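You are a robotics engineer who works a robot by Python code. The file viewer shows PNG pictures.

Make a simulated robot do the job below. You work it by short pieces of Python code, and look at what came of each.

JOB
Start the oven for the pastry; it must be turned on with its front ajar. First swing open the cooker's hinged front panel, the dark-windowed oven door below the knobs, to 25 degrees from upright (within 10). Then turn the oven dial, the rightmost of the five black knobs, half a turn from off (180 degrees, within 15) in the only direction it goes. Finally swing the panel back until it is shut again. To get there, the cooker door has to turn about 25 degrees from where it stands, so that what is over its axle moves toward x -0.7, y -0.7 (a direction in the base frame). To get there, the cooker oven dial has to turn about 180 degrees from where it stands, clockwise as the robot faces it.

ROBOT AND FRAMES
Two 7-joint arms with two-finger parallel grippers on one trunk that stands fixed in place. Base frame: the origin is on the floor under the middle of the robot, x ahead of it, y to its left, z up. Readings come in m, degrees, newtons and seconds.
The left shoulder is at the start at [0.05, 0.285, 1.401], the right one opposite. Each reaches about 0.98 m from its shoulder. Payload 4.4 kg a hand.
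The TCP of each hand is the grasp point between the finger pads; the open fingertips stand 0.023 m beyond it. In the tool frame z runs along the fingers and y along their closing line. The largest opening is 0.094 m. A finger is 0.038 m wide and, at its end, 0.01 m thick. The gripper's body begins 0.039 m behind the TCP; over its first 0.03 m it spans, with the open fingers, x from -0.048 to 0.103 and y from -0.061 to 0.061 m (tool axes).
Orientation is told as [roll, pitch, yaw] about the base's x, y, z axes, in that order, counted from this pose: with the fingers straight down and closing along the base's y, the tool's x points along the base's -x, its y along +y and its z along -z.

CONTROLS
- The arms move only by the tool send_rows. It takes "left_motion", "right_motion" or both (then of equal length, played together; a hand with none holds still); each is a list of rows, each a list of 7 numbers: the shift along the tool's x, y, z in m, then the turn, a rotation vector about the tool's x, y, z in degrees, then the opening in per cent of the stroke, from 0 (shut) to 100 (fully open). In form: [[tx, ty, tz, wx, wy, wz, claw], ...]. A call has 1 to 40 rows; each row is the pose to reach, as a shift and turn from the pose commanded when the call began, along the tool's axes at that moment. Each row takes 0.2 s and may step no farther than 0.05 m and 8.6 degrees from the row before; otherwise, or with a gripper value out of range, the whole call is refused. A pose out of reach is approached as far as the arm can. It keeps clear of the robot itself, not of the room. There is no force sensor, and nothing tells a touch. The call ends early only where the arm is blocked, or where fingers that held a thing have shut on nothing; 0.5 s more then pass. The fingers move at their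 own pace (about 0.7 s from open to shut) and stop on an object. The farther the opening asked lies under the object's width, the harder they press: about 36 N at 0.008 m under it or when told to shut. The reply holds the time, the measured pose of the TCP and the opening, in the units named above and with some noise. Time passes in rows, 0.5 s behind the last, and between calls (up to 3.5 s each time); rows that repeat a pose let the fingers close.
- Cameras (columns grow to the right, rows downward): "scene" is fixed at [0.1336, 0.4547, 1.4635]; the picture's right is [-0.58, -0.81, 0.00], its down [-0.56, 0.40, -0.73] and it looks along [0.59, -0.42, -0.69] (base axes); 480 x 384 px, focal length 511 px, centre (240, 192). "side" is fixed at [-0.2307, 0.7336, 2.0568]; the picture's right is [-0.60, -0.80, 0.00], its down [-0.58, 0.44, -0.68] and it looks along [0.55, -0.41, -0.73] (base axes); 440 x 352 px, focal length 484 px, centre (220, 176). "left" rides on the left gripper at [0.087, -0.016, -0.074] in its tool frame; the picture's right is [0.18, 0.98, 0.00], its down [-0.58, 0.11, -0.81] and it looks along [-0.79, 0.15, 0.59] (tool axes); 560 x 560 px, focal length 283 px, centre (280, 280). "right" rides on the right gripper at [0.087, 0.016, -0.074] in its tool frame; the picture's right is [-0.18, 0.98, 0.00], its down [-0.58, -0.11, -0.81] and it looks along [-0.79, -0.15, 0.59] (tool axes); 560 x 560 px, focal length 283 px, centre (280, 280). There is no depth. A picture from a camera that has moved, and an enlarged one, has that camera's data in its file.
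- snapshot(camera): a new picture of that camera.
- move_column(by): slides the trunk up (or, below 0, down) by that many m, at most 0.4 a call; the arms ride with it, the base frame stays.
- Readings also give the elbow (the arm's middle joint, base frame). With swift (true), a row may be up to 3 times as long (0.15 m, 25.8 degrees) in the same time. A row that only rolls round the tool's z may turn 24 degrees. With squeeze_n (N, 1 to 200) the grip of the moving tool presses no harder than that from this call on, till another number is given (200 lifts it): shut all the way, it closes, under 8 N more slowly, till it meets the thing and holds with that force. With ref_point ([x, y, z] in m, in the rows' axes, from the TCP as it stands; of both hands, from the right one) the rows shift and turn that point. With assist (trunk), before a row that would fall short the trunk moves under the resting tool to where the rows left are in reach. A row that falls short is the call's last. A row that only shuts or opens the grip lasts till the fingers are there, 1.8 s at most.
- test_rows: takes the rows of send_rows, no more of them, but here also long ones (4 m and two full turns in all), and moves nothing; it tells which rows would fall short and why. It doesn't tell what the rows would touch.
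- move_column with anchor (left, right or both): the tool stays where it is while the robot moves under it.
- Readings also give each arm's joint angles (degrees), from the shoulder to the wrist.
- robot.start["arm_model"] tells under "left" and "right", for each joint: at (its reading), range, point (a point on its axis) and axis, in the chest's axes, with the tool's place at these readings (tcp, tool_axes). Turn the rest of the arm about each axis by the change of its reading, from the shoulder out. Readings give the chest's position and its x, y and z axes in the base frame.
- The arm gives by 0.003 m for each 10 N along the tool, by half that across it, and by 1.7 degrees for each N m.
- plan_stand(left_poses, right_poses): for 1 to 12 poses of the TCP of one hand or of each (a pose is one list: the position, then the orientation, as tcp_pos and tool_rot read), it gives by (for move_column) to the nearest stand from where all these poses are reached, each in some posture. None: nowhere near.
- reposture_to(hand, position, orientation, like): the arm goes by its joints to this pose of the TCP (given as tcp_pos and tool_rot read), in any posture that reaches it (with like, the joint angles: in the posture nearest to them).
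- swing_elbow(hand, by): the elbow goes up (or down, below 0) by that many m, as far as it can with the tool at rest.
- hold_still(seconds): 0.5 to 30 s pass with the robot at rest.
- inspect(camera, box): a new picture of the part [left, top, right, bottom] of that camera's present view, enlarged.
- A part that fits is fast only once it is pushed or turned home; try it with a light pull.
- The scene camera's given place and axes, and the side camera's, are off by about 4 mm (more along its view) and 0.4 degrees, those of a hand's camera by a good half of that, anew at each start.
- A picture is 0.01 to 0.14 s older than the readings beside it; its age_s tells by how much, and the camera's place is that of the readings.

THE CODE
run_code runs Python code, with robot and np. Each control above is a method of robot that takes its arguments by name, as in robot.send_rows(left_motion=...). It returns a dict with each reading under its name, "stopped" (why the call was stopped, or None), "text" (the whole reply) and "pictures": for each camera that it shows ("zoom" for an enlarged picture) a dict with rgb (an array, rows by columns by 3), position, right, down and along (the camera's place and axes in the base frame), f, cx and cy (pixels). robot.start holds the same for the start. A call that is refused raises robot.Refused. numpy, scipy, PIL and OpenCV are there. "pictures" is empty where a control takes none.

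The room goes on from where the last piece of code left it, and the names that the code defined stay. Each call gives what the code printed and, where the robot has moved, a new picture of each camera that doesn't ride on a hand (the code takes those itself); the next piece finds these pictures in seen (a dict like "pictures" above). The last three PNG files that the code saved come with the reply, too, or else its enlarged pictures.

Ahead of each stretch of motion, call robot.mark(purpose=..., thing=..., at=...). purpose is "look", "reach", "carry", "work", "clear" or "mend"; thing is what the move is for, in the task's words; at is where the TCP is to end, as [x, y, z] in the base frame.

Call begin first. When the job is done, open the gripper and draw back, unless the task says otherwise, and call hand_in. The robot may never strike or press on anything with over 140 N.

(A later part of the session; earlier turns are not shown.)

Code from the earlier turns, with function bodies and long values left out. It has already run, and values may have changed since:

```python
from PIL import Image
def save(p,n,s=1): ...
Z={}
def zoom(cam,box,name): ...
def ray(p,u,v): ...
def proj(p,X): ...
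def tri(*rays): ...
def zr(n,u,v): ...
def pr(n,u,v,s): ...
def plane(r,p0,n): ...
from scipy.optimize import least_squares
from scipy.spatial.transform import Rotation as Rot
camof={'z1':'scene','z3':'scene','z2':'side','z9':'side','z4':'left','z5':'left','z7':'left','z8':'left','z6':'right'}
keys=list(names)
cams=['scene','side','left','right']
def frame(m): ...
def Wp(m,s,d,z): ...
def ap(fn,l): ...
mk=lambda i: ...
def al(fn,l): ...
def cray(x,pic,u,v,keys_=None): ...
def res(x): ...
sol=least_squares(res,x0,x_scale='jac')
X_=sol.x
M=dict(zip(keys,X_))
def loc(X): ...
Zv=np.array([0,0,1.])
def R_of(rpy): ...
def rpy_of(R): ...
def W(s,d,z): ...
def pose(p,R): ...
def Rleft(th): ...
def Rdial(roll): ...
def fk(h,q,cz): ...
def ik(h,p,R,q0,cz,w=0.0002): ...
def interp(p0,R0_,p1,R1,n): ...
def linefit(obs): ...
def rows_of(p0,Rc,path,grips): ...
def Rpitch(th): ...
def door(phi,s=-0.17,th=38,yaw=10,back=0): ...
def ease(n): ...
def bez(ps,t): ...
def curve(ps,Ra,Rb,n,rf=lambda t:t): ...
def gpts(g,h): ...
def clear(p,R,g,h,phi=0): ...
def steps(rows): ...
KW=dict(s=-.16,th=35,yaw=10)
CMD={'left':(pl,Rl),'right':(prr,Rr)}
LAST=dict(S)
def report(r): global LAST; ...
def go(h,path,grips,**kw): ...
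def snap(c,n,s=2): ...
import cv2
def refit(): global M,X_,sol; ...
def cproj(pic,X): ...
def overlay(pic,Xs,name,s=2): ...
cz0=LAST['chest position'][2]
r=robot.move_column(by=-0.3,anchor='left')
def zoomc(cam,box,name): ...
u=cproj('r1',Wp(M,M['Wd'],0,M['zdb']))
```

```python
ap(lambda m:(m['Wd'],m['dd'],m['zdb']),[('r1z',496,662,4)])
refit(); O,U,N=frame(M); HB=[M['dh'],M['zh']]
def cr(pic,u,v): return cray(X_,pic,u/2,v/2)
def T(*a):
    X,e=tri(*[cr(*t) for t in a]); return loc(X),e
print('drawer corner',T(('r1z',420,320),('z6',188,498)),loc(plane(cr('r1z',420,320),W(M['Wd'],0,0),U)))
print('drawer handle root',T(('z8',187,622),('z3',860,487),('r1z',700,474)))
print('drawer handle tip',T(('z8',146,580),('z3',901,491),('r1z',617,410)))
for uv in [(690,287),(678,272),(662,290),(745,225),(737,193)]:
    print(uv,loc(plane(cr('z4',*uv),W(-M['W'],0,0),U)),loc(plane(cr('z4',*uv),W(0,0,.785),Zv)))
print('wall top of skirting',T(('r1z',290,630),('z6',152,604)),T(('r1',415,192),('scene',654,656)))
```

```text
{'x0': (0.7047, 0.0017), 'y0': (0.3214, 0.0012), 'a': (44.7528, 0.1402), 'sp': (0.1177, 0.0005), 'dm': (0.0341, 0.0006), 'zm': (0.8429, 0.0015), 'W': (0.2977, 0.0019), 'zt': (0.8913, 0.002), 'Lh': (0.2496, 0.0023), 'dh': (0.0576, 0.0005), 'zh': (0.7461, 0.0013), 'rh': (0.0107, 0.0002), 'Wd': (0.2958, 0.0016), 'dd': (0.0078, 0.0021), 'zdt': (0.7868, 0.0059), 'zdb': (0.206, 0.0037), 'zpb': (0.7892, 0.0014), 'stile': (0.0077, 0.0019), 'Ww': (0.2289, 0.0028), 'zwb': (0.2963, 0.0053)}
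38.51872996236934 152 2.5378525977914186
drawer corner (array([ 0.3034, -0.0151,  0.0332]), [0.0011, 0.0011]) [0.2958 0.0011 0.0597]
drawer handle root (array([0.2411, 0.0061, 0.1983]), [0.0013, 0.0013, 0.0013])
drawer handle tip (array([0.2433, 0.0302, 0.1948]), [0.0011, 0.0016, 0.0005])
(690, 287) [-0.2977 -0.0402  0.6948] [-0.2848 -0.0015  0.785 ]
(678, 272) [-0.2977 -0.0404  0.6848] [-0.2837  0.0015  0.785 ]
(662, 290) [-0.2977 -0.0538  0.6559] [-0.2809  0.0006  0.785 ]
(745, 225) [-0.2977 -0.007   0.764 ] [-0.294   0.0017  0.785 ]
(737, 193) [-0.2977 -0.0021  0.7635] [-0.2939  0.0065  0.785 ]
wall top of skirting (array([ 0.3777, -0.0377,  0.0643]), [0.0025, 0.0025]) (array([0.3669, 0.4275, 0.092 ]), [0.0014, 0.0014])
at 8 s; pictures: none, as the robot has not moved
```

```python
HD,HZ=-0.002,0.215
CMD['left']=(np.array(LAST['left_tcp_pos']),CMD['left'][1])
g0=door(0,**KW)
path=curve([CMD['left'][0],g0[0]],CMD['left'][1],g0[1],5)+[g0]
robot.mark(purpose='reach',thing='oven door handle',at=[float(v) for v in g0[0]])
r=go('left',path,[49,49,49,47,42,0])
snap('left','l2');
```

```text
t 10.0 stopped None chest [-0.0001, 0.0002, 1.1003]
left tcp [-0.1604  0.0582  0.746 ] err sdz mm [-0.4  0.6 -0.1] rot err [-0.3  0.3 -0.1] grip 0.0214 elbow [-0.585   0.1583  0.8906] [29.3, 56.1, -57.6, 115.7, -2.6, -82.5, 8.9]
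right tcp [0.1243 0.3977 0.7463] err sdz mm [-0.4 -2.   0.6] rot err [0. 0. 0.] grip 0.0941 elbow [0.3019 0.756  0.8777] [55.1, 22.1, -75.4, 101.3, -121.5, 95.8, -106.7]
at 10 s; pictures: scene, side, l2.png
```

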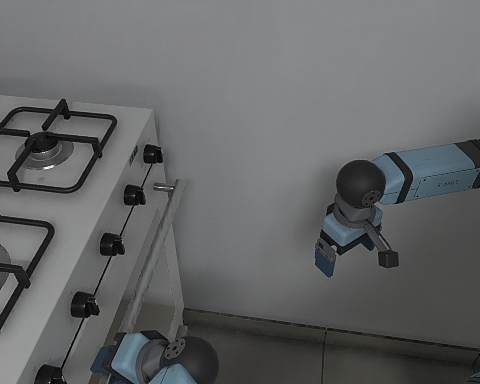

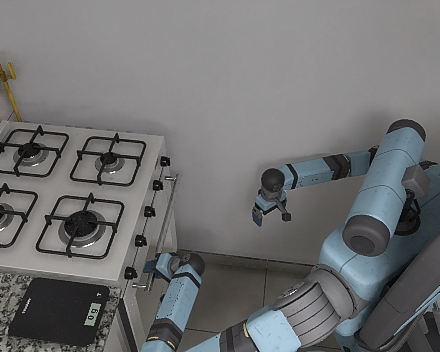

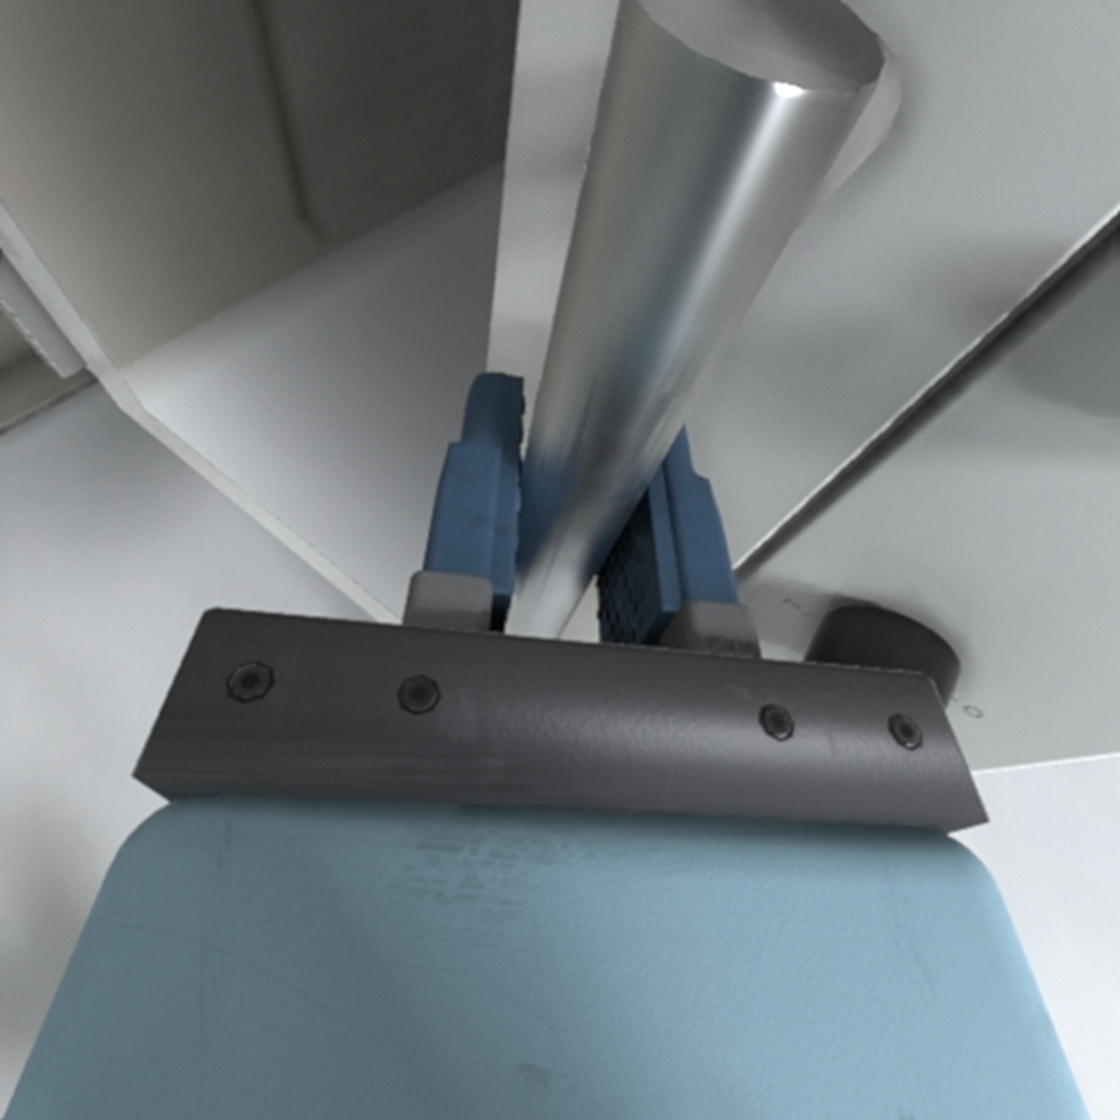

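```python
path=[door(25.3*t,**KW) for t in ease(16)]
rows=rows_of(*CMD['left'],path,0)
t=robot.test_rows(left_motion=rows)['text'];print(t,steps(rows))
if t.startswith('every'):
    robot.mark(purpose='work',thing='oven door',at=[float(v) for v in path[-1][0]])
    r=go('left',path,0)
    snap('left','l3');snap('right','r2')
```

```text
every row is in reach (np.float64(0.02480621737031272), 2.6600904813710162)
t 13.6 stopped None chest [-0.0003, -0.0008, 1.1014]
left tcp [-0.16    0.2819  0.671 ] err sdz mm [0.  3.1 1.3] rot err [-1.   0.1  0.2] grip 0.0214 elbow [-0.5524  0.2826  0.7552] [9.7, 35.5, -69.2, 114.4, -58.4, -103.4, 9.7]
right tcp [0.1242 0.3981 0.7464] err sdz mm [-0.5 -1.6  0.7] rot err [0. 0. 0.] grip 0.0941 elbow [0.3019 0.756  0.8777] [55.1, 22.1, -75.5, 101.3, -121.6, 95.8, -106.7]
at 14 s; pictures: scene, side, l3.png, r2.png
```

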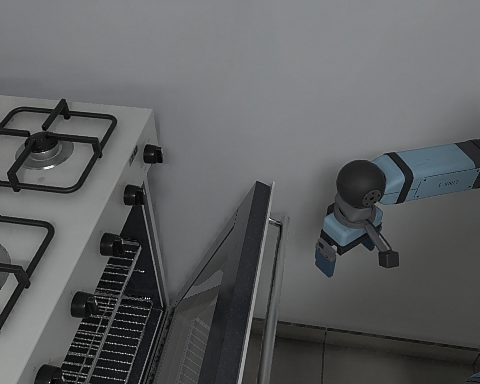

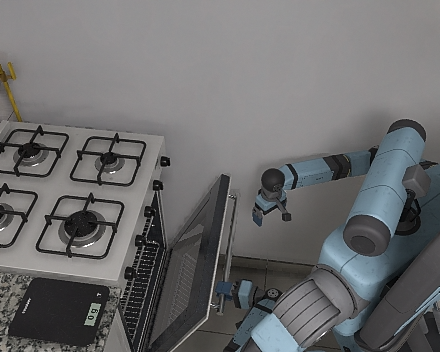

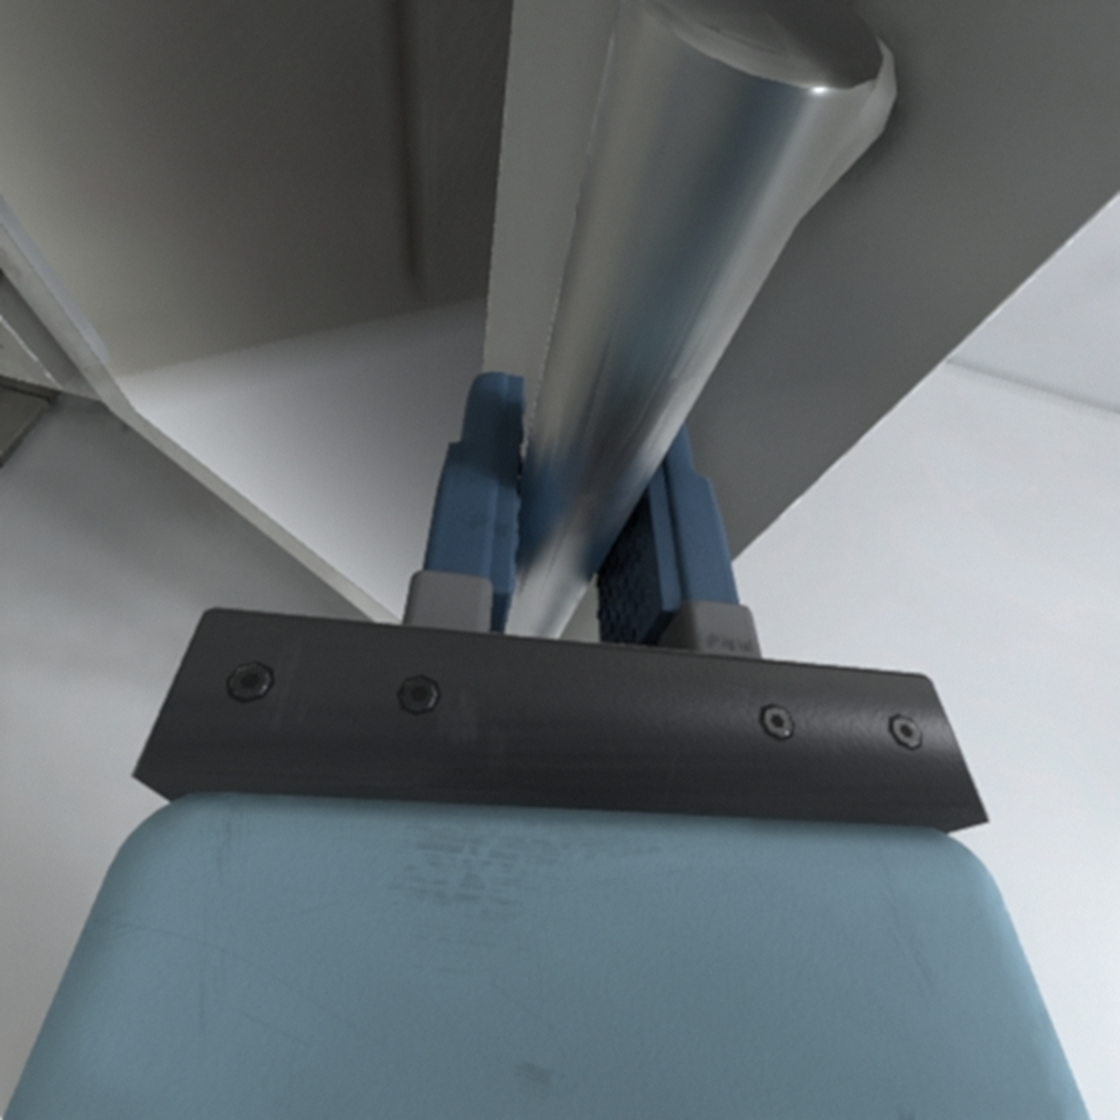

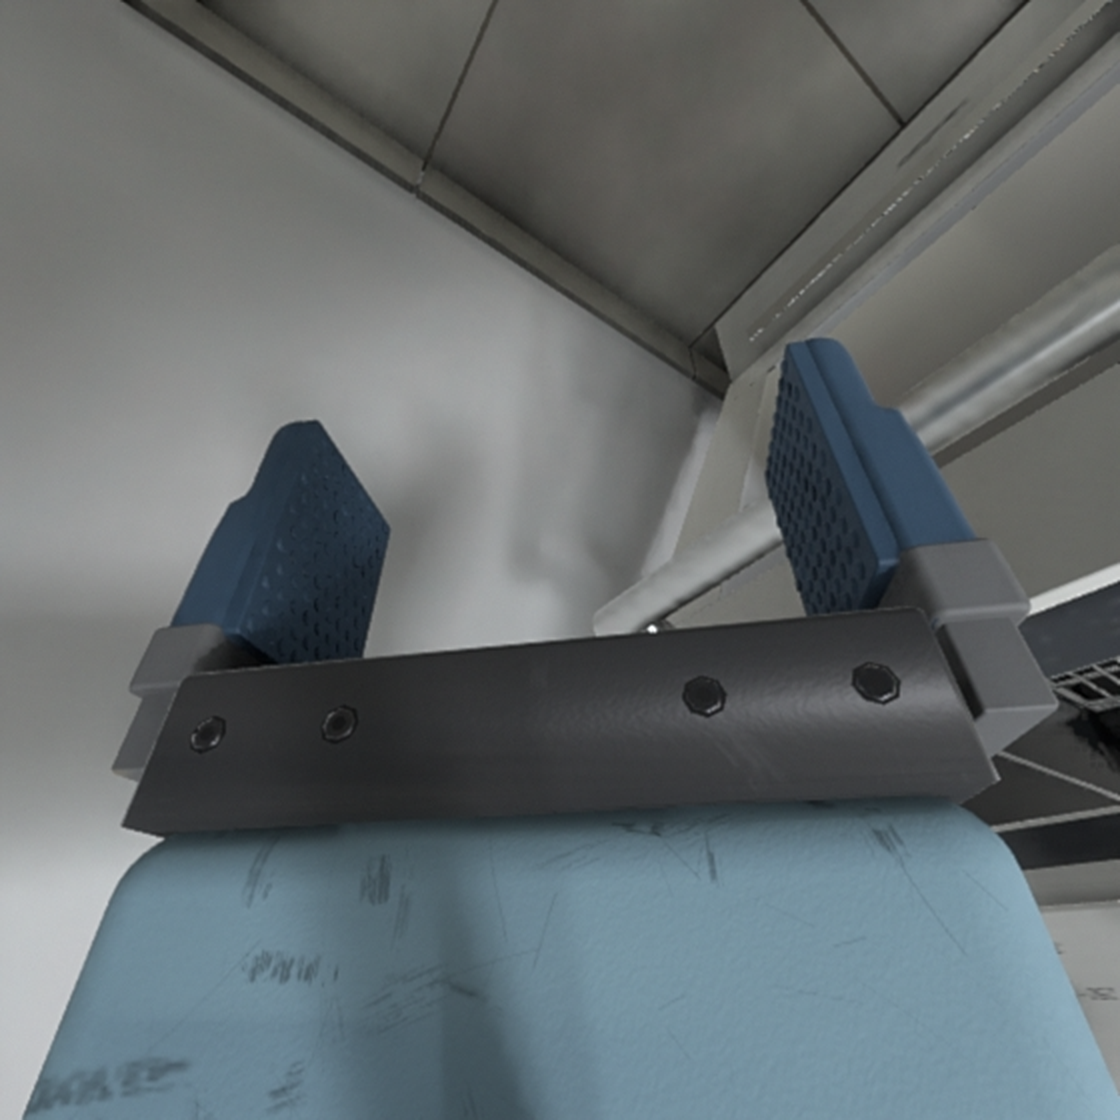

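```python
zoomc('scene',[230,160,310,240],'s2')
print('inner top',loc(plane(cr('scene',512,362),W(.28,0,0),U)))
X=loc(plane(cr('scene',549,362),W(.295,0,0),U)); print('outer top',X,np.degrees(np.arctan2(X[1]-.006,X[2]-.21)))
# knob dimensions from knob 2 (near side face of the bar)
for uv in [(352,468),(402,222),(479,308),(436,553)]: print('k2 bar',loc(plane(cr('z7',*uv),W(-M['sp']-.004,0,0),U)))
for uv in [(160,783),(257,616),(312,638),(207,805)]: print('k5 bar',loc(plane(cr('z5',*uv),W(2*M['sp']-.004,0,0),U)))
for uv in [(484,348),(497,437),(466,434),(452,346)]: print('k5 bar sc',loc(plane(cr('z1',*uv),W(2*M['sp']-.004,0,0),U)))
CMD['right']=(np.array(LAST['right_tcp_pos']),R_of([0,0,0]))
pd=W(2*M['sp'],.046,.832)
preR=(pd+N*.03+Zv*.004,Rpitch(6))
p0,Rr0=CMD['right']
n=22
pathR=curve([p0,W(.15,.36,.93),W(.235,.10,.99),preR[0]],Rr0,preR[1],n)
gR=100+(32-100)*np.minimum(1,ease(n)*1.3)
q=np.array(LAST['right_joint angles'])
for (p,R),g in zip(pathR,gR):
    q,e=ik('right',p,R,q,1.1)
    print(loc(p),{k:round(float(v),3) for k,v in clear(p,R,g,'right',25.5).items()},np.round(q),loc(fk('right',q,1.1)[2][3]),loc(p-R[:,2]*.162))
rows=rows_of(p0,Rr0,pathR,gR);print(steps(rows))
print(robot.test_rows(right_motion=rows+rows_of(p0,Rr0,[(pd,Rdial(x)) for x in np.arange(0,196,15)],0))['text'])
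```

```text
inner top [0.28   0.2124 0.747 ]
outer top [0.295  0.2498 0.7389] 24.751819517062053
k2 bar [-0.1217  0.032   0.8491]
k2 bar [-0.1217  0.0322  0.8136]
k2 bar [-0.1217  0.0226  0.8132]
k2 bar [-0.1217  0.0225  0.8486]
k5 bar [0.2315 0.0318 0.8511]
k5 bar [0.2315 0.0321 0.814 ]
k5 bar [0.2315 0.0228 0.8135]
k5 bar [0.2315 0.024  0.8517]
k5 bar sc [0.2315 0.0319 0.8477]
k5 bar sc [0.2315 0.0319 0.8125]
k5 bar sc [0.2315 0.022  0.8124]
k5 bar sc [0.2315 0.0219 0.8472]
[0.1253 0.3963 0.7541] {'body': 0.32, 'knobs': 0.286, 'door': 0.089, 'bar': 0.077, 'wall': 0.173} [  56.   22.  -75.  102. -122.   96. -107.] [0.3021 0.7565 0.8809] [0.124  0.3995 0.916 ]
[0.1267 0.394  0.7629] {'body': 0.319, 'knobs': 0.285, 'door': 0.088, 'bar': 0.083, 'wall': 0.172} [  56.   22.  -75.  103. -122.   96. -107.] [0.3044 0.7562 0.8847] [0.124  0.4009 0.9248]
[0.1287 0.3904 0.7741] {'body': 0.317, 'knobs': 0.283, 'door': 0.088, 'bar': 0.092, 'wall': 0.17} [  57.   23.  -75.  104. -123.   95. -108.] [0.3071 0.7554 0.8895] [0.1241 0.4022 0.9356]
[0.1315 0.3848 0.7883] {'body': 0.313, 'knobs': 0.279, 'door': 0.09, 'bar': 0.103, 'wall': 0.168} [  58.   23.  -74.  104. -123.   95. -108.] [0.3103 0.7538 0.8958] [0.1245 0.403  0.9491]
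[0.1355 0.3763 0.8056] {'body': 0.308, 'knobs': 0.274, 'door': 0.094, 'bar': 0.118, 'wall': 0.164} [  59.   23.  -73.  105. -124.   94. -109.] [0.3138 0.751  0.9036] [0.1257 0.4028 0.9651]
[0.1408 0.3639 0.8257] {'body': 0.299, 'knobs': 0.266, 'door': 0.103, 'bar': 0.136, 'wall': 0.16} [  61.   23.  -73.  105. -126.   92. -111.] [0.3172 0.7467 0.913 ] [0.1279 0.4007 0.9829]
[0.1479 0.3467 0.8475] {'body': 0.287, 'knobs': 0.258, 'door': 0.117, 'bar': 0.152, 'wall': 0.154} [  63.   22.  -72.  105. -127.   90. -113.] [0.3199 0.7405 0.9233] [0.1316 0.3957 1.001 ]
[0.1566 0.3242 0.8694] {'body': 0.273, 'knobs': 0.242, 'door': 0.13, 'bar': 0.168, 'wall': 0.146} [  64.   22.  -71.  104. -129.   87. -116.] [0.3214 0.7325 0.9336] [0.1371 0.387  1.0174]
[0.1667 0.2966 0.8896] {'body': 0.25, 'knobs': 0.218, 'door': 0.136, 'bar': 0.18, 'wall': 0.138} [  66.   21.  -71.  101. -132.   82. -120.] [0.3212 0.723  0.9427] [0.1446 0.3743 1.0301]
[0.1779 0.2652 0.9062] {'body': 0.221, 'knobs': 0.194, 'door': 0.142, 'bar': 0.191, 'wall': 0.128} [  67.   19.  -70.   98. -134.   76. -123.] [0.3188 0.7123 0.9495] [0.154  0.3579 1.0369]
[0.1893 0.2318 0.9178] {'body': 0.191, 'knobs': 0.171, 'door': 0.141, 'bar': 0.206, 'wall': 0.118} [  68.   18.  -70.   94. -137.   69. -127.] [0.3143 0.7009 0.953 ] [0.1649 0.3389 1.0368]
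[0.2004 0.1985 0.9234] {'body': 0.163, 'knobs': 0.15, 'door': 0.147, 'bar': 0.197, 'wall': 0.108} [  68.   16.  -70.   89. -140.   61. -131.] [0.3077 0.6895 0.9531] [0.1765 0.3189 1.0292]
[0.2102 0.1678 0.9229] {'body': 0.136, 'knobs': 0.125, 'door': 0.131, 'bar': 0.18, 'wall': 0.099} [  68.   14.  -70.   84. -143.   53. -134.] [0.2996 0.6786 0.95  ] [0.1881 0.2994 1.0148]
[0.2184 0.1414 0.9169] {'body': 0.111, 'knobs': 0.1, 'door': 0.102, 'bar': 0.165, 'wall': 0.092} [  67.   12.  -71.   79. -146.   44. -137.] [0.2904 0.6687 0.9446] [0.1989 0.2821 0.9949]
[0.2247 0.1202 0.9069] {'body': 0.091, 'knobs': 0.076, 'door': 0.078, 'bar': 0.153, 'wall': 0.087} [  66.   10.  -71.   74. -148.   35. -139.] [0.2807 0.6602 0.9374] [0.2084 0.2678 0.9717]
[0.2292 0.1044 0.8945] {'body': 0.075, 'knobs': 0.055, 'door': 0.061, 'bar': 0.141, 'wall': 0.083} [  65.    9.  -71.   69. -151.   28. -141.] [0.2709 0.6533 0.9293] [0.2162 0.2569 0.9475]
[0.2321 0.0934 0.8814] {'body': 0.064, 'knobs': 0.04, 'door': 0.047, 'bar': 0.126, 'wall': 0.081} [  64.    7.  -71.   65. -153.   21. -142.] [0.2614 0.6478 0.9207] [0.2223 0.2493 0.9244]
[0.2338 0.0861 0.8691] {'body': 0.058, 'knobs': 0.031, 'door': 0.031, 'bar': 0.115, 'wall': 0.079} [  63.    6.  -70.   62. -155.   15. -143.] [0.2527 0.6438 0.9125] [0.2268 0.2442 0.904 ]
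[0.2347 0.0816 0.8584] {'body': 0.055, 'knobs': 0.024, 'door': 0.021, 'bar': 0.107, 'wall': 0.079} [  61.    5.  -70.   59. -157.   11. -144.] [0.2451 0.6408 0.9053] [0.2301 0.241  0.887 ]
[0.2352 0.0789 0.8496] {'body': 0.053, 'knobs': 0.02, 'door': 0.02, 'bar': 0.102, 'wall': 0.079} [  61.    4.  -69.   57. -158.    8. -145.] [0.239  0.6387 0.8995] [0.2324 0.2391 0.8734]
[0.2354 0.0772 0.8424] {'body': 0.052, 'knobs': 0.018, 'door': 0.019, 'bar': 0.099, 'wall': 0.078} [  60.    4.  -69.   56. -159.    5. -145.] [0.234  0.6371 0.895 ] [0.2341 0.2379 0.8624]
[0.2355 0.076  0.836 ] {'body': 0.051, 'knobs': 0.017, 'door': 0.018, 'bar': 0.096, 'wall': 0.079} [  59.    3.  -69.   54. -160.    3. -146.] [0.2296 0.6357 0.8911] [0.2355 0.2371 0.8529]
(np.float64(0.0372640280737412), 7.160975610416428)
every row is in reach
at 14 s; pictures: scene, side, s2.png
```

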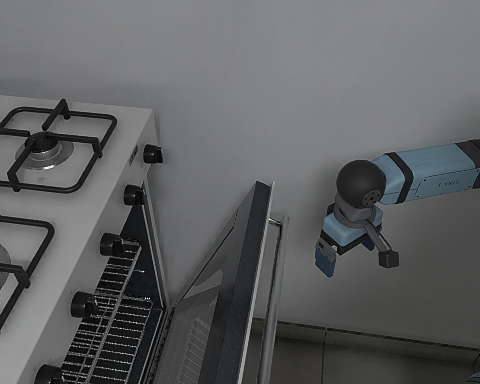

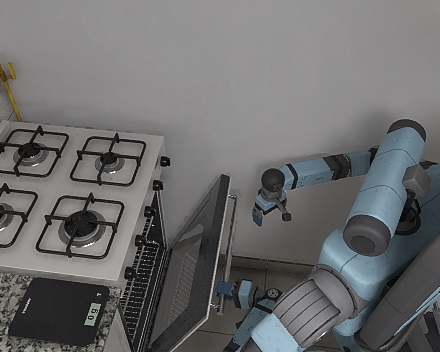

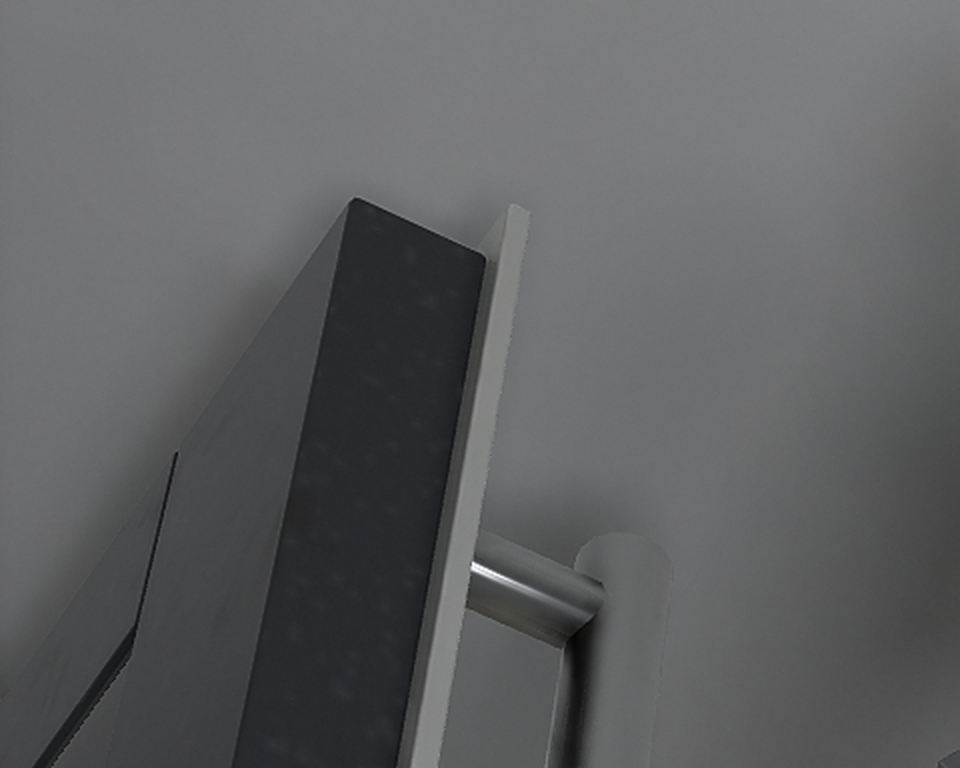

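```python
pd=W(2*M['sp'],.046,.8315)
preR=(pd+N*.025+Zv*.003,Rpitch(6))
def wpath(ws,Ra,Rb,n,rf=lambda t:t):
    return [(w+R[:,2]*.162,R) for w,R in curve(ws,Ra,Rb,n,rf)]
wr=lambda p,R:p-R[:,2]*.162
n=20
pathR=wpath([wr(p0,Rr0),W(.11,.33,.99),W(.2,.23,1.0),wr(*preR)],Rr0,preR[1],n)
gR=100+(32-100)*np.minimum(1,ease(n)*1.3)
q=np.array(LAST['right_joint angles'])
for (p,R),g in zip(pathR,gR):
    q,e=ik('right',p,R,q,1.1)
    print(loc(p),{k:round(float(v),3) for k,v in clear(p,R,g,'right',25.5).items()},np.round(q),loc(fk('right',q,1.1)[2][3]))
rows=rows_of(p0,Rr0,pathR,gR);print(steps(rows))
print(robot.test_rows(right_motion=rows+rows_of(p0,Rr0,[(pd,Rdial(x)) for x in np.arange(0,196,15)],0))['text'])
```

```text
[0.125  0.3914 0.7502] {'body': 0.315, 'knobs': 0.282, 'door': 0.084, 'bar': 0.071, 'wall': 0.173} [  56.   22.  -75.  101. -122.   95. -107.] [0.2999 0.753  0.8799]
[0.1262 0.3832 0.7548] {'body': 0.308, 'knobs': 0.275, 'door': 0.077, 'bar': 0.071, 'wall': 0.172} [  56.   21.  -75.  101. -123.   94. -108.] [0.2998 0.7487 0.8825]
[0.128  0.372  0.7609] {'body': 0.299, 'knobs': 0.265, 'door': 0.067, 'bar': 0.071, 'wall': 0.171} [  57.   21.  -75.  100. -124.   93. -109.] [0.2996 0.743  0.886 ]
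[0.1309 0.3569 0.7691] {'body': 0.286, 'knobs': 0.252, 'door': 0.057, 'bar': 0.075, 'wall': 0.169} [  58.   20.  -75.   99. -126.   92. -110.] [0.2993 0.7356 0.8908]
[0.1352 0.3369 0.7794] {'body': 0.27, 'knobs': 0.236, 'door': 0.049, 'bar': 0.083, 'wall': 0.165} [  59.   19.  -75.   98. -127.   89. -112.] [0.2986 0.7263 0.897 ]
[0.1415 0.3119 0.792 ] {'body': 0.25, 'knobs': 0.216, 'door': 0.051, 'bar': 0.09, 'wall': 0.16} [  60.   18.  -75.   96. -130.   86. -115.] [0.2975 0.7155 0.9044]
[0.15   0.2824 0.8061] {'body': 0.227, 'knobs': 0.193, 'door': 0.055, 'bar': 0.098, 'wall': 0.153} [  62.   16.  -75.   93. -132.   82. -118.] [0.2956 0.7036 0.9125]
[0.1606 0.2495 0.8208] {'body': 0.202, 'knobs': 0.168, 'door': 0.056, 'bar': 0.107, 'wall': 0.143} [  63.   15.  -75.   90. -135.   76. -121.] [0.2928 0.6914 0.9204]
[0.1728 0.2151 0.835 ] {'body': 0.17, 'knobs': 0.137, 'door': 0.058, 'bar': 0.128, 'wall': 0.133} [  65.   13.  -74.   86. -138.   69. -125.] [0.2888 0.6795 0.9272]
[0.1857 0.1816 0.8472] {'body': 0.14, 'knobs': 0.108, 'door': 0.073, 'bar': 0.133, 'wall': 0.121} [  65.   12.  -74.   82. -141.   61. -128.] [0.2838 0.6685 0.932 ]
[0.1981 0.1512 0.8563] {'body': 0.112, 'knobs': 0.086, 'door': 0.076, 'bar': 0.126, 'wall': 0.11} [  66.   10.  -74.   77. -143.   52. -132.] [0.2779 0.6588 0.9343]
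[0.2092 0.1257 0.8615] {'body': 0.089, 'knobs': 0.062, 'door': 0.055, 'bar': 0.123, 'wall': 0.101} [  66.    9.  -74.   72. -146.   43. -135.] [0.2715 0.6505 0.9343]
[0.2181 0.1058 0.8628] {'body': 0.072, 'knobs': 0.044, 'door': 0.041, 'bar': 0.123, 'wall': 0.093} [  66.    7.  -74.   68. -148.   35. -137.] [0.2648 0.6439 0.9319]
[0.2248 0.0917 0.8607] {'body': 0.06, 'knobs': 0.032, 'door': 0.037, 'bar': 0.118, 'wall': 0.087} [  65.    6.  -74.   64. -151.   27. -139.] [0.2579 0.639  0.9274]
[0.2293 0.0824 0.8565] {'body': 0.052, 'knobs': 0.023, 'door': 0.029, 'bar': 0.112, 'wall': 0.083} [  64.    5.  -73.   61. -154.   20. -140.] [0.251  0.6356 0.9211]
[0.2322 0.0768 0.8513] {'body': 0.048, 'knobs': 0.017, 'door': 0.021, 'bar': 0.107, 'wall': 0.081} [  63.    4.  -72.   58. -156.   14. -141.] [0.2443 0.6333 0.9141]
[0.2338 0.0738 0.8461] {'body': 0.047, 'knobs': 0.015, 'door': 0.021, 'bar': 0.104, 'wall': 0.08} [  62.    4.  -71.   56. -158.   10. -142.] [0.2384 0.632  0.9074]
[0.2347 0.0722 0.8416] {'body': 0.046, 'knobs': 0.013, 'door': 0.022, 'bar': 0.102, 'wall': 0.079} [  61.    3.  -70.   55. -159.    6. -143.] [0.2336 0.6311 0.9021]
[0.2352 0.0714 0.8378] {'body': 0.046, 'knobs': 0.012, 'door': 0.022, 'bar': 0.101, 'wall': 0.079} [  60.    3.  -70.   53. -160.    4. -143.] [0.2299 0.6306 0.8979]
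[0.2355 0.071  0.8345] {'body': 0.046, 'knobs': 0.012, 'door': 0.022, 'bar': 0.1, 'wall': 0.079} [  60.    2.  -69.   52. -161.    2. -144.] [0.2267 0.6302 0.8943]
(np.float64(0.03909725353601683), 7.867845226742732)
every row is in reach
at 14 s; pictures: scene, side
```

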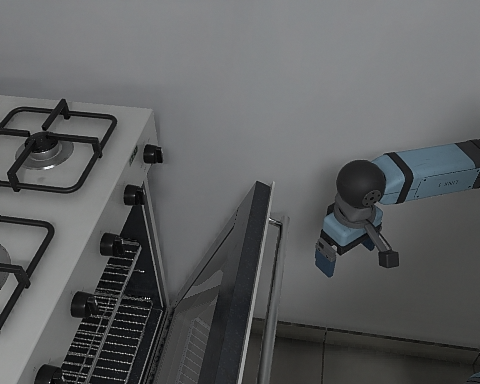

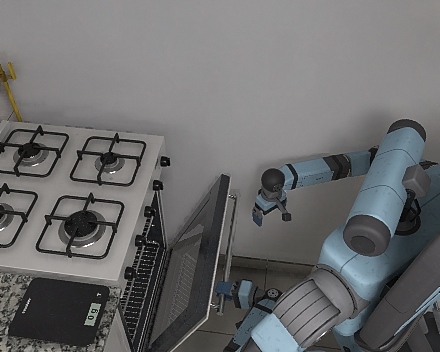

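```python
robot.mark(purpose='reach',thing='oven dial',at=[float(v) for v in preR[0]])
r=go('right',pathR,gR); print(r['text'])
snap('right','r3'); zoomc('scene',[120,110,220,210],'s3'); zoomc('side',[145,135,215,205],'d3');
```

```text
t 18.0 stopped None chest [-0.0003, -0.0007, 1.1011]
left tcp [-0.16    0.2825  0.6706] err sdz mm [0.  3.7 0.9] rot err [-1.   0.1  0.2] grip 0.0214 elbow [-0.5515  0.2807  0.7546] [9.7, 35.5, -69.2, 114.4, -58.4, -103.4, 9.7]
right tcp [0.2364 0.0728 0.8354] err sdz mm [0.9 1.8 0.9] rot err [ 0.2  0.2 -0.2] grip 0.0301 elbow [0.2267 0.6311 0.8944] [59.6, 2.5, -69.0, 52.7, -162.2, 2.2, -143.2]
time_s: 18.0
left_tcp_pos: [0.3914, 0.2361, 0.6706]
left_tool_rot: [81.4, -1.5, -55.0]
left_grip_width: 0.0214
left_joint angles: [9.7, 35.5, -69.2, 114.4, -58.4, -103.4, 9.7]
left_elbow: [0.117, 0.5154, 0.7546]
right_tcp_pos: [0.8194, 0.1023, 0.8354]
right_tool_rot: [-1.6, -83.8, 46.2]
right_grip_width: 0.0301
right_joint angles: [59.6, 2.5, -69.0, 52.7, -162.2, 2.2, -143.2]
right_elbow: [0.4161, -0.284, 0.8944]
right joints allow a turn about the tool's z of: [220.0, -30.0]
trunk travel left (down, up): [-0.18, 0.383]
chest position: [-0.0003, -0.0007, 1.1011]
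chest axes: [[1.0, 0.0, 0.0007], [0.0, 1.0, 0.0004], [-0.0007, -0.0004, 1.0]]
at 18 s; pictures: scene, side, r3.png, s3.png, d3.png
```

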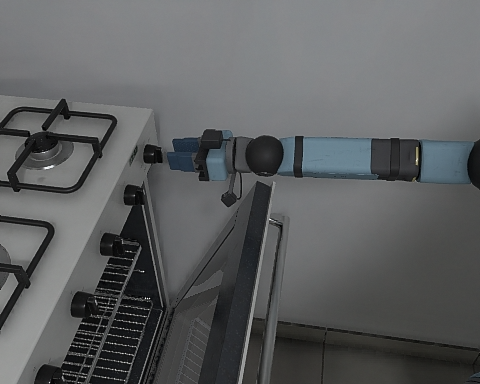

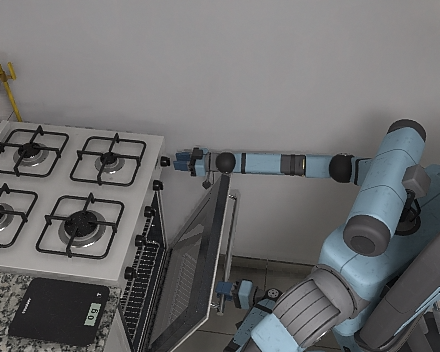

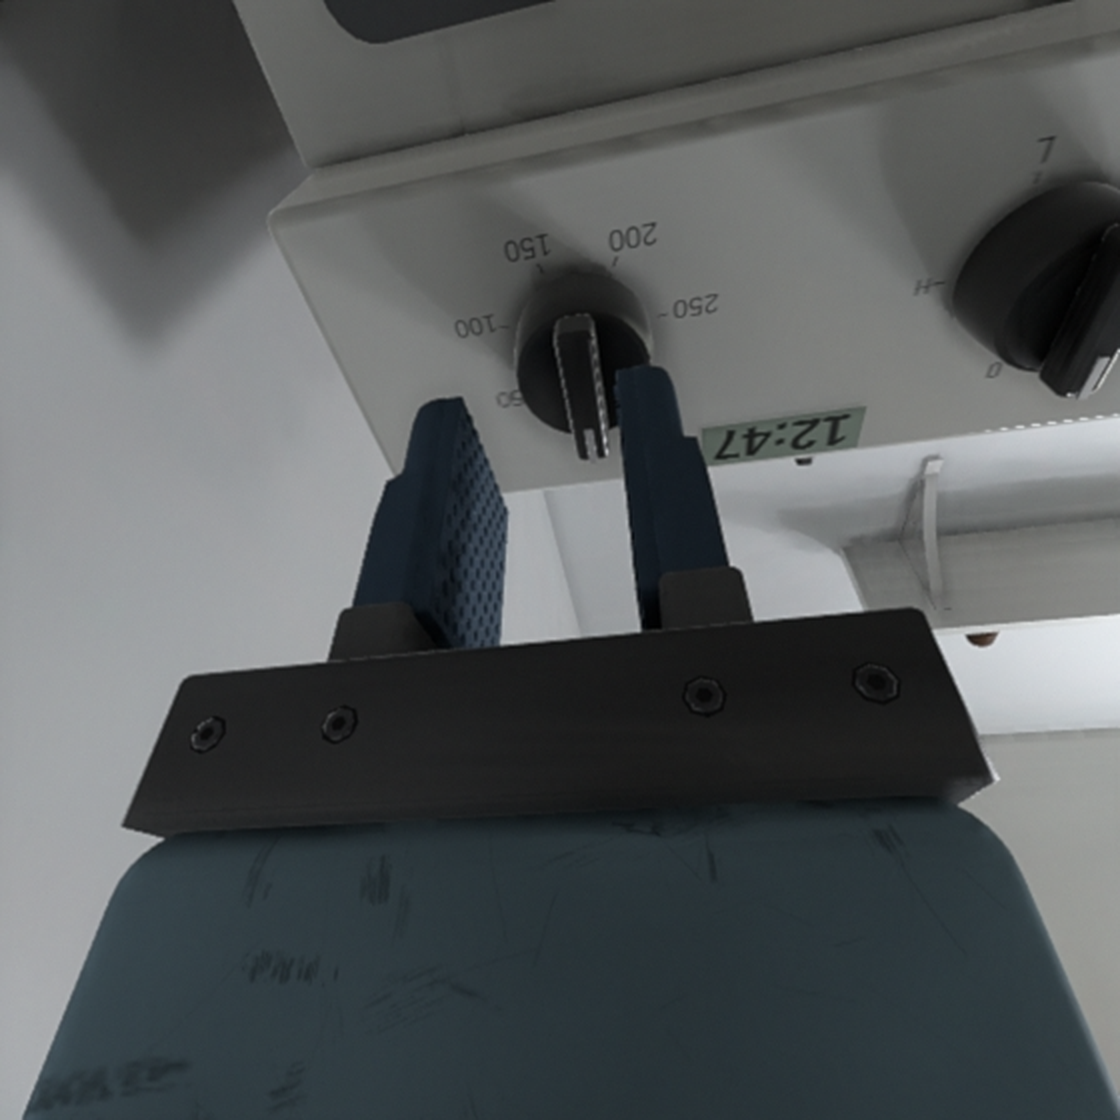

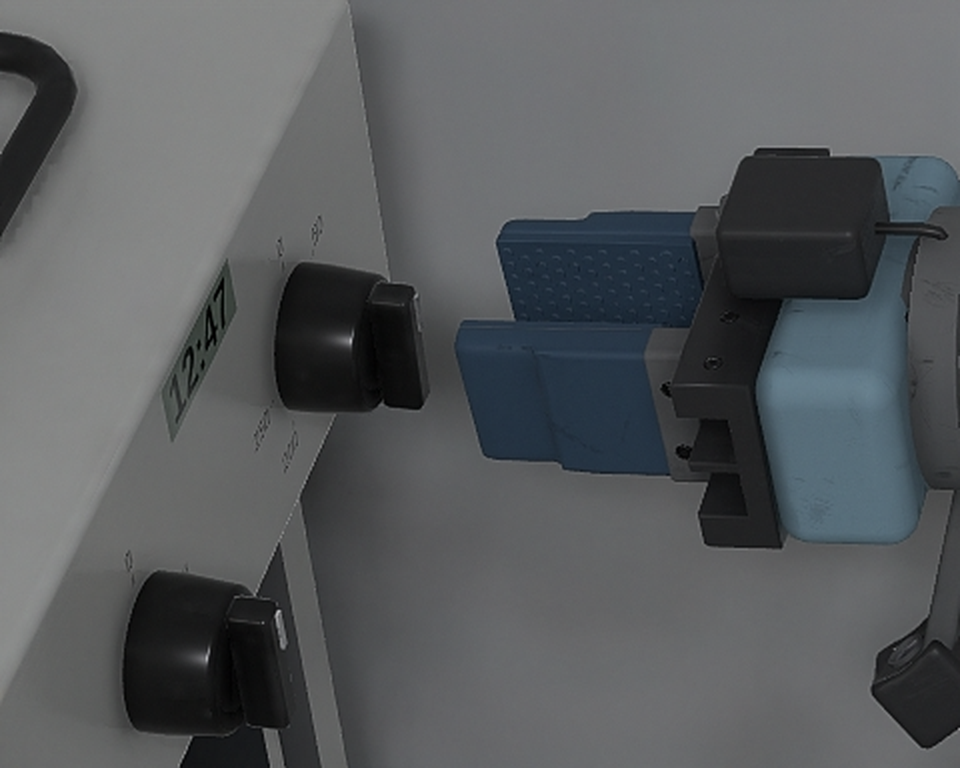

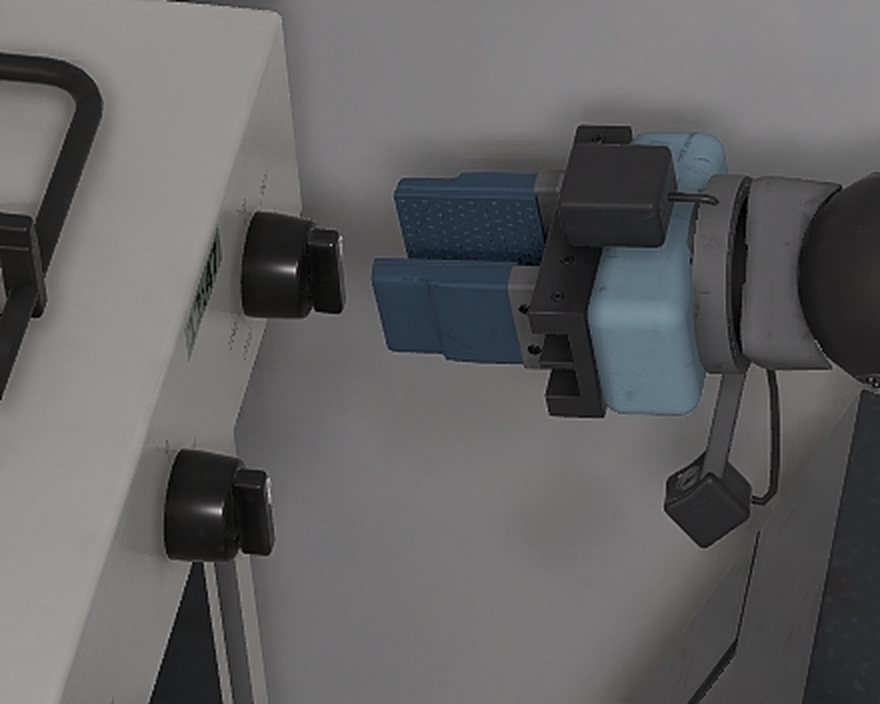

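```python
p=zoomc('right',[205,120,355,270],'r3z')
im=(255*(p['rgb']/255.)**.6).astype(np.uint8); save(im,'r3z.png',2)
p=zoomc('scene',[135,125,195,185],'s3z')
im=(255*(p['rgb']/255.)**.6).astype(np.uint8); save(im,'s3z.png',2)
pt,Rt=np.array(LAST['right_tcp_pos']),R_of(LAST['right_tool_rot'])
for x in (.019,-.019):
  for y in (.015,-.015):
    X=pt+Rt@[x,y,.023]; print(x,y,loc(X),cproj('r3z',X)*2,proj(Z['r3z'],X)*2,cproj('s3z',X)*2)
```

```text
0.019 0.015 [0.2215 0.0519 0.814 ] [741.0645 467.2482] [766.3491 464.2403] [557.929  537.8561]
0.019 -0.015 [0.2515 0.052  0.8141] [167.2762 560.4439] [212.6575 553.1486] [608.1776 412.8601]
-0.019 0.015 [0.2214 0.0478 0.8518] [808.3408 973.3936] [828.0302 954.4535] [505.9085 343.6284]
-0.019 -0.015 [0.2514 0.0479 0.8519] [ 355.5908 1031.1882] [ 387.9904 1009.5821] [558.568  219.5588]
at 18 s; pictures: r3z.png, s3z.png
```

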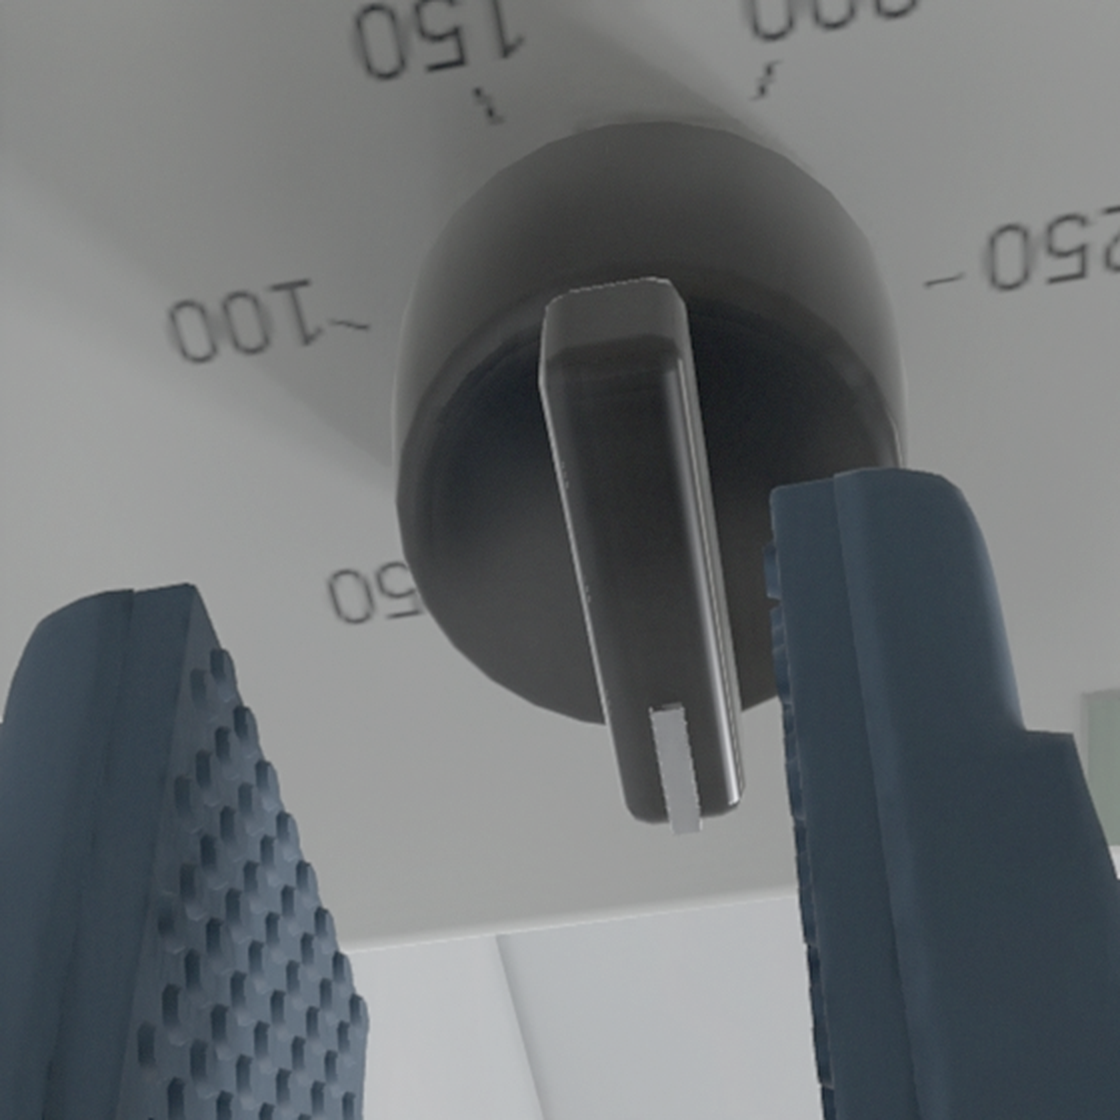

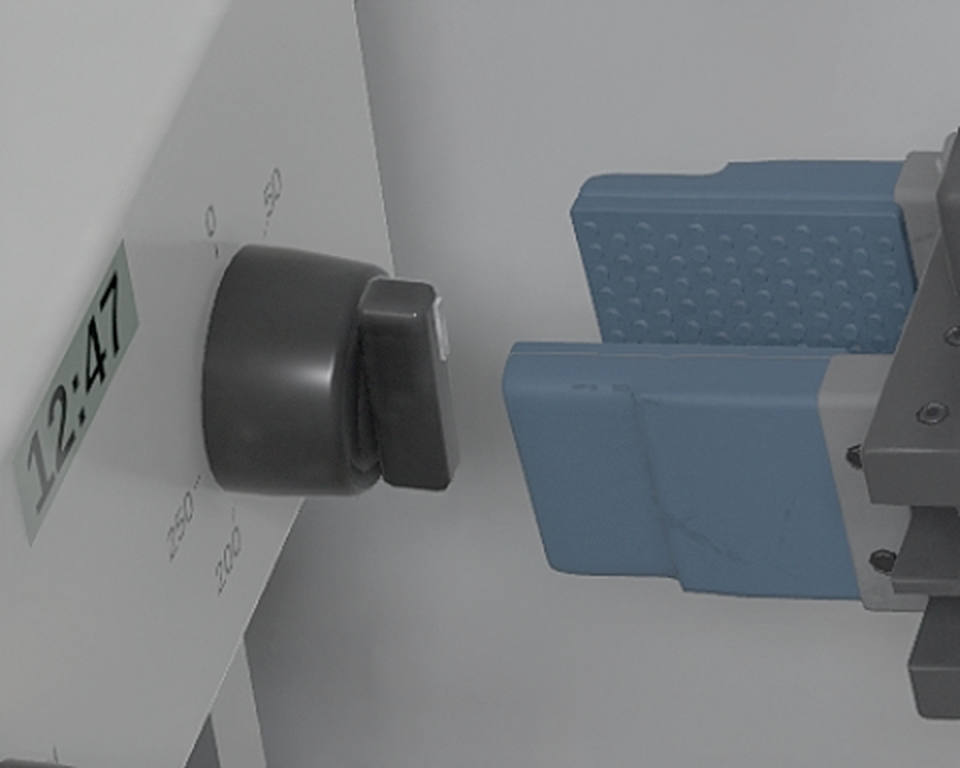

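```python
for nm,a,b in [('mark top',(687,832),(440,298)),('mark in',(667,708),(447,358)),('front bottom',(612,357),(455,478)),('front top',(686,820),(430,298)),('base bottom',(612,283),(388,472)),('finger -x -y',(365,1015),(572,210)),('finger +x +y',(772,488),(562,535))]:
    print(nm,T(('r3z',*a),('s3z',*b)))
for nm,a in [('100',(350,325)),('150',(488,105)),('200',(765,80)),('250',(945,280))]:
    print(nm,loc(plane(cr('r3z',*a),W(0,0,0),N)))
tk=np.array([loc(plane(cr('r3z',*a),W(0,0,0),N))[[0,2]] for a in [(350,325),(488,105),(765,80),(945,280)]])
s=least_squares(lambda c:np.linalg.norm(tk-c[:2],axis=1)-c[2],[.23,.83,.025]);print(s.x,np.degrees(np.arctan2(*(tk-s.x[:2]).T))%360)
print('finger +x -y',loc(plane(cr('r3z',193,584),pt+Rt[:,2]*.0225,Rt[:,2])),loc(plane(cr('r3z',772,488),pt+Rt[:,2]*.0225,Rt[:,2])))
```

```text
mark top (array([0.2297, 0.0344, 0.8508]), [0.0014, 0.0014])
mark in (array([0.2292, 0.0347, 0.84  ]), [0.0009, 0.0009])
front bottom (array([0.2289, 0.0336, 0.8165]), [0.0007, 0.0007])
front top (array([0.2296, 0.033 , 0.8507]), [0.0013, 0.0013])
base bottom (array([0.2288, 0.0231, 0.8167]), [0.0005, 0.0004])
finger -x -y (array([0.2518, 0.0485, 0.8518]), [0.0019, 0.0019])
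finger +x +y (array([0.2204, 0.0528, 0.8151]), [0.0004, 0.0004])
100 [ 0.2493 -0.      0.8265]
150 [0.2363 0.     0.8134]
200 [0.2178 0.     0.815 ]
250 [ 0.2066 -0.      0.8306]
[0.2286 0.8343 0.0222] [110.6427 159.6462 209.1649 260.3292]
finger +x -y [0.2504 0.0523 0.8154] [0.2201 0.0523 0.8152]
at 18 s; pictures: none, as the robot has not moved
```

```python
pd=W(.2305,.047,.833)
CMD['right']=(CMD['right'][0]+.7*(pt-CMD['right'][0]),CMD['right'][1])
path=curve([CMD['right'][0],pd+N*.012,pd],CMD['right'][1],Rdial(0),5)+[(pd,Rdial(0))]
full=path+[(pd,Rdial(x)) for x in np.arange(15,196,15)]
t=robot.test_rows(right_motion=rows_of(*CMD['right'],full,0))['text'];print(t)
if t.startswith('every'):
    robot.mark(purpose='reach',thing='oven dial',at=[float(v) for v in pd])
    r=go('right',path,[32,32,32,28,24,0]); print(r['text'].split('\n')[11])
    snap('right','r4'); zoomc('scene',[135,125,195,185],'s4z')
```

```text
right hand would fall short: row 19 (row 19: joint 5, 7 at its end (1 is at the shoulder); short by 0.002 m and 135.0 degrees; another posture of the arm reaches the last pose; with assist the robot looks for a place from which the rows are in reach)
at 18 s; pictures: scene, side
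```

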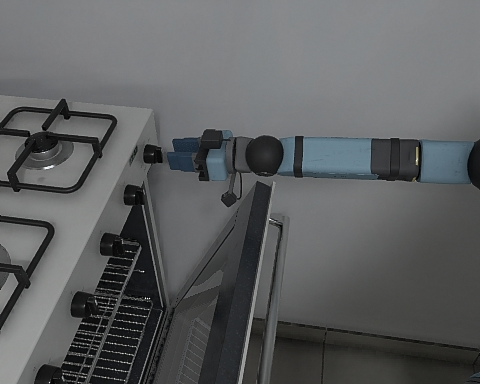

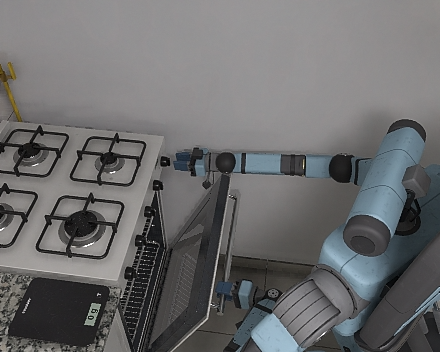

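```python
rows=rows_of(*CMD['right'],full,0)
for rw in rows:
    v=np.array(rw[3:6]); a=np.linalg.norm(v)
    if v[2]<-90: rw[3:6]=[float(x) for x in -v/a*(360-a)]
t=robot.test_rows(right_motion=rows)['text'];print(t)
if t.startswith('every'):
    robot.mark(purpose='reach',thing='oven dial',at=[float(v) for v in pd])
    r=go('right',path,[32,32,32,28,24,0]); print(r['text'].split('\n')[11])
    snap('right','r4'); zoomc('scene',[135,125,195,185],'s4z')
```

```text
every row is in reach
t 19.9 stopped None chest [-0.0004, -0.0006, 1.1009]
left tcp [-0.16    0.2826  0.6705] err sdz mm [0.  3.8 0.8] rot err [-1.   0.1  0.2] grip 0.0214 elbow [-0.5515  0.2807  0.7546] [9.7, 35.5, -69.2, 114.4, -58.4, -103.4, 9.6]
right tcp [0.2297 0.0473 0.833 ] err sdz mm [-0.8  0.3  0. ] rot err [-0.  -0.3 -0.1] grip 0.0089 elbow [0.1902 0.6036 0.8903] [58.9, -3.6, -65.4, 42.6, -154.5, -7.6, -155.2]
right joints allow a turn about the tool's z of: [350.0, -20.0]
at 20 s; pictures: scene, side, r4.png, s4z.png
```

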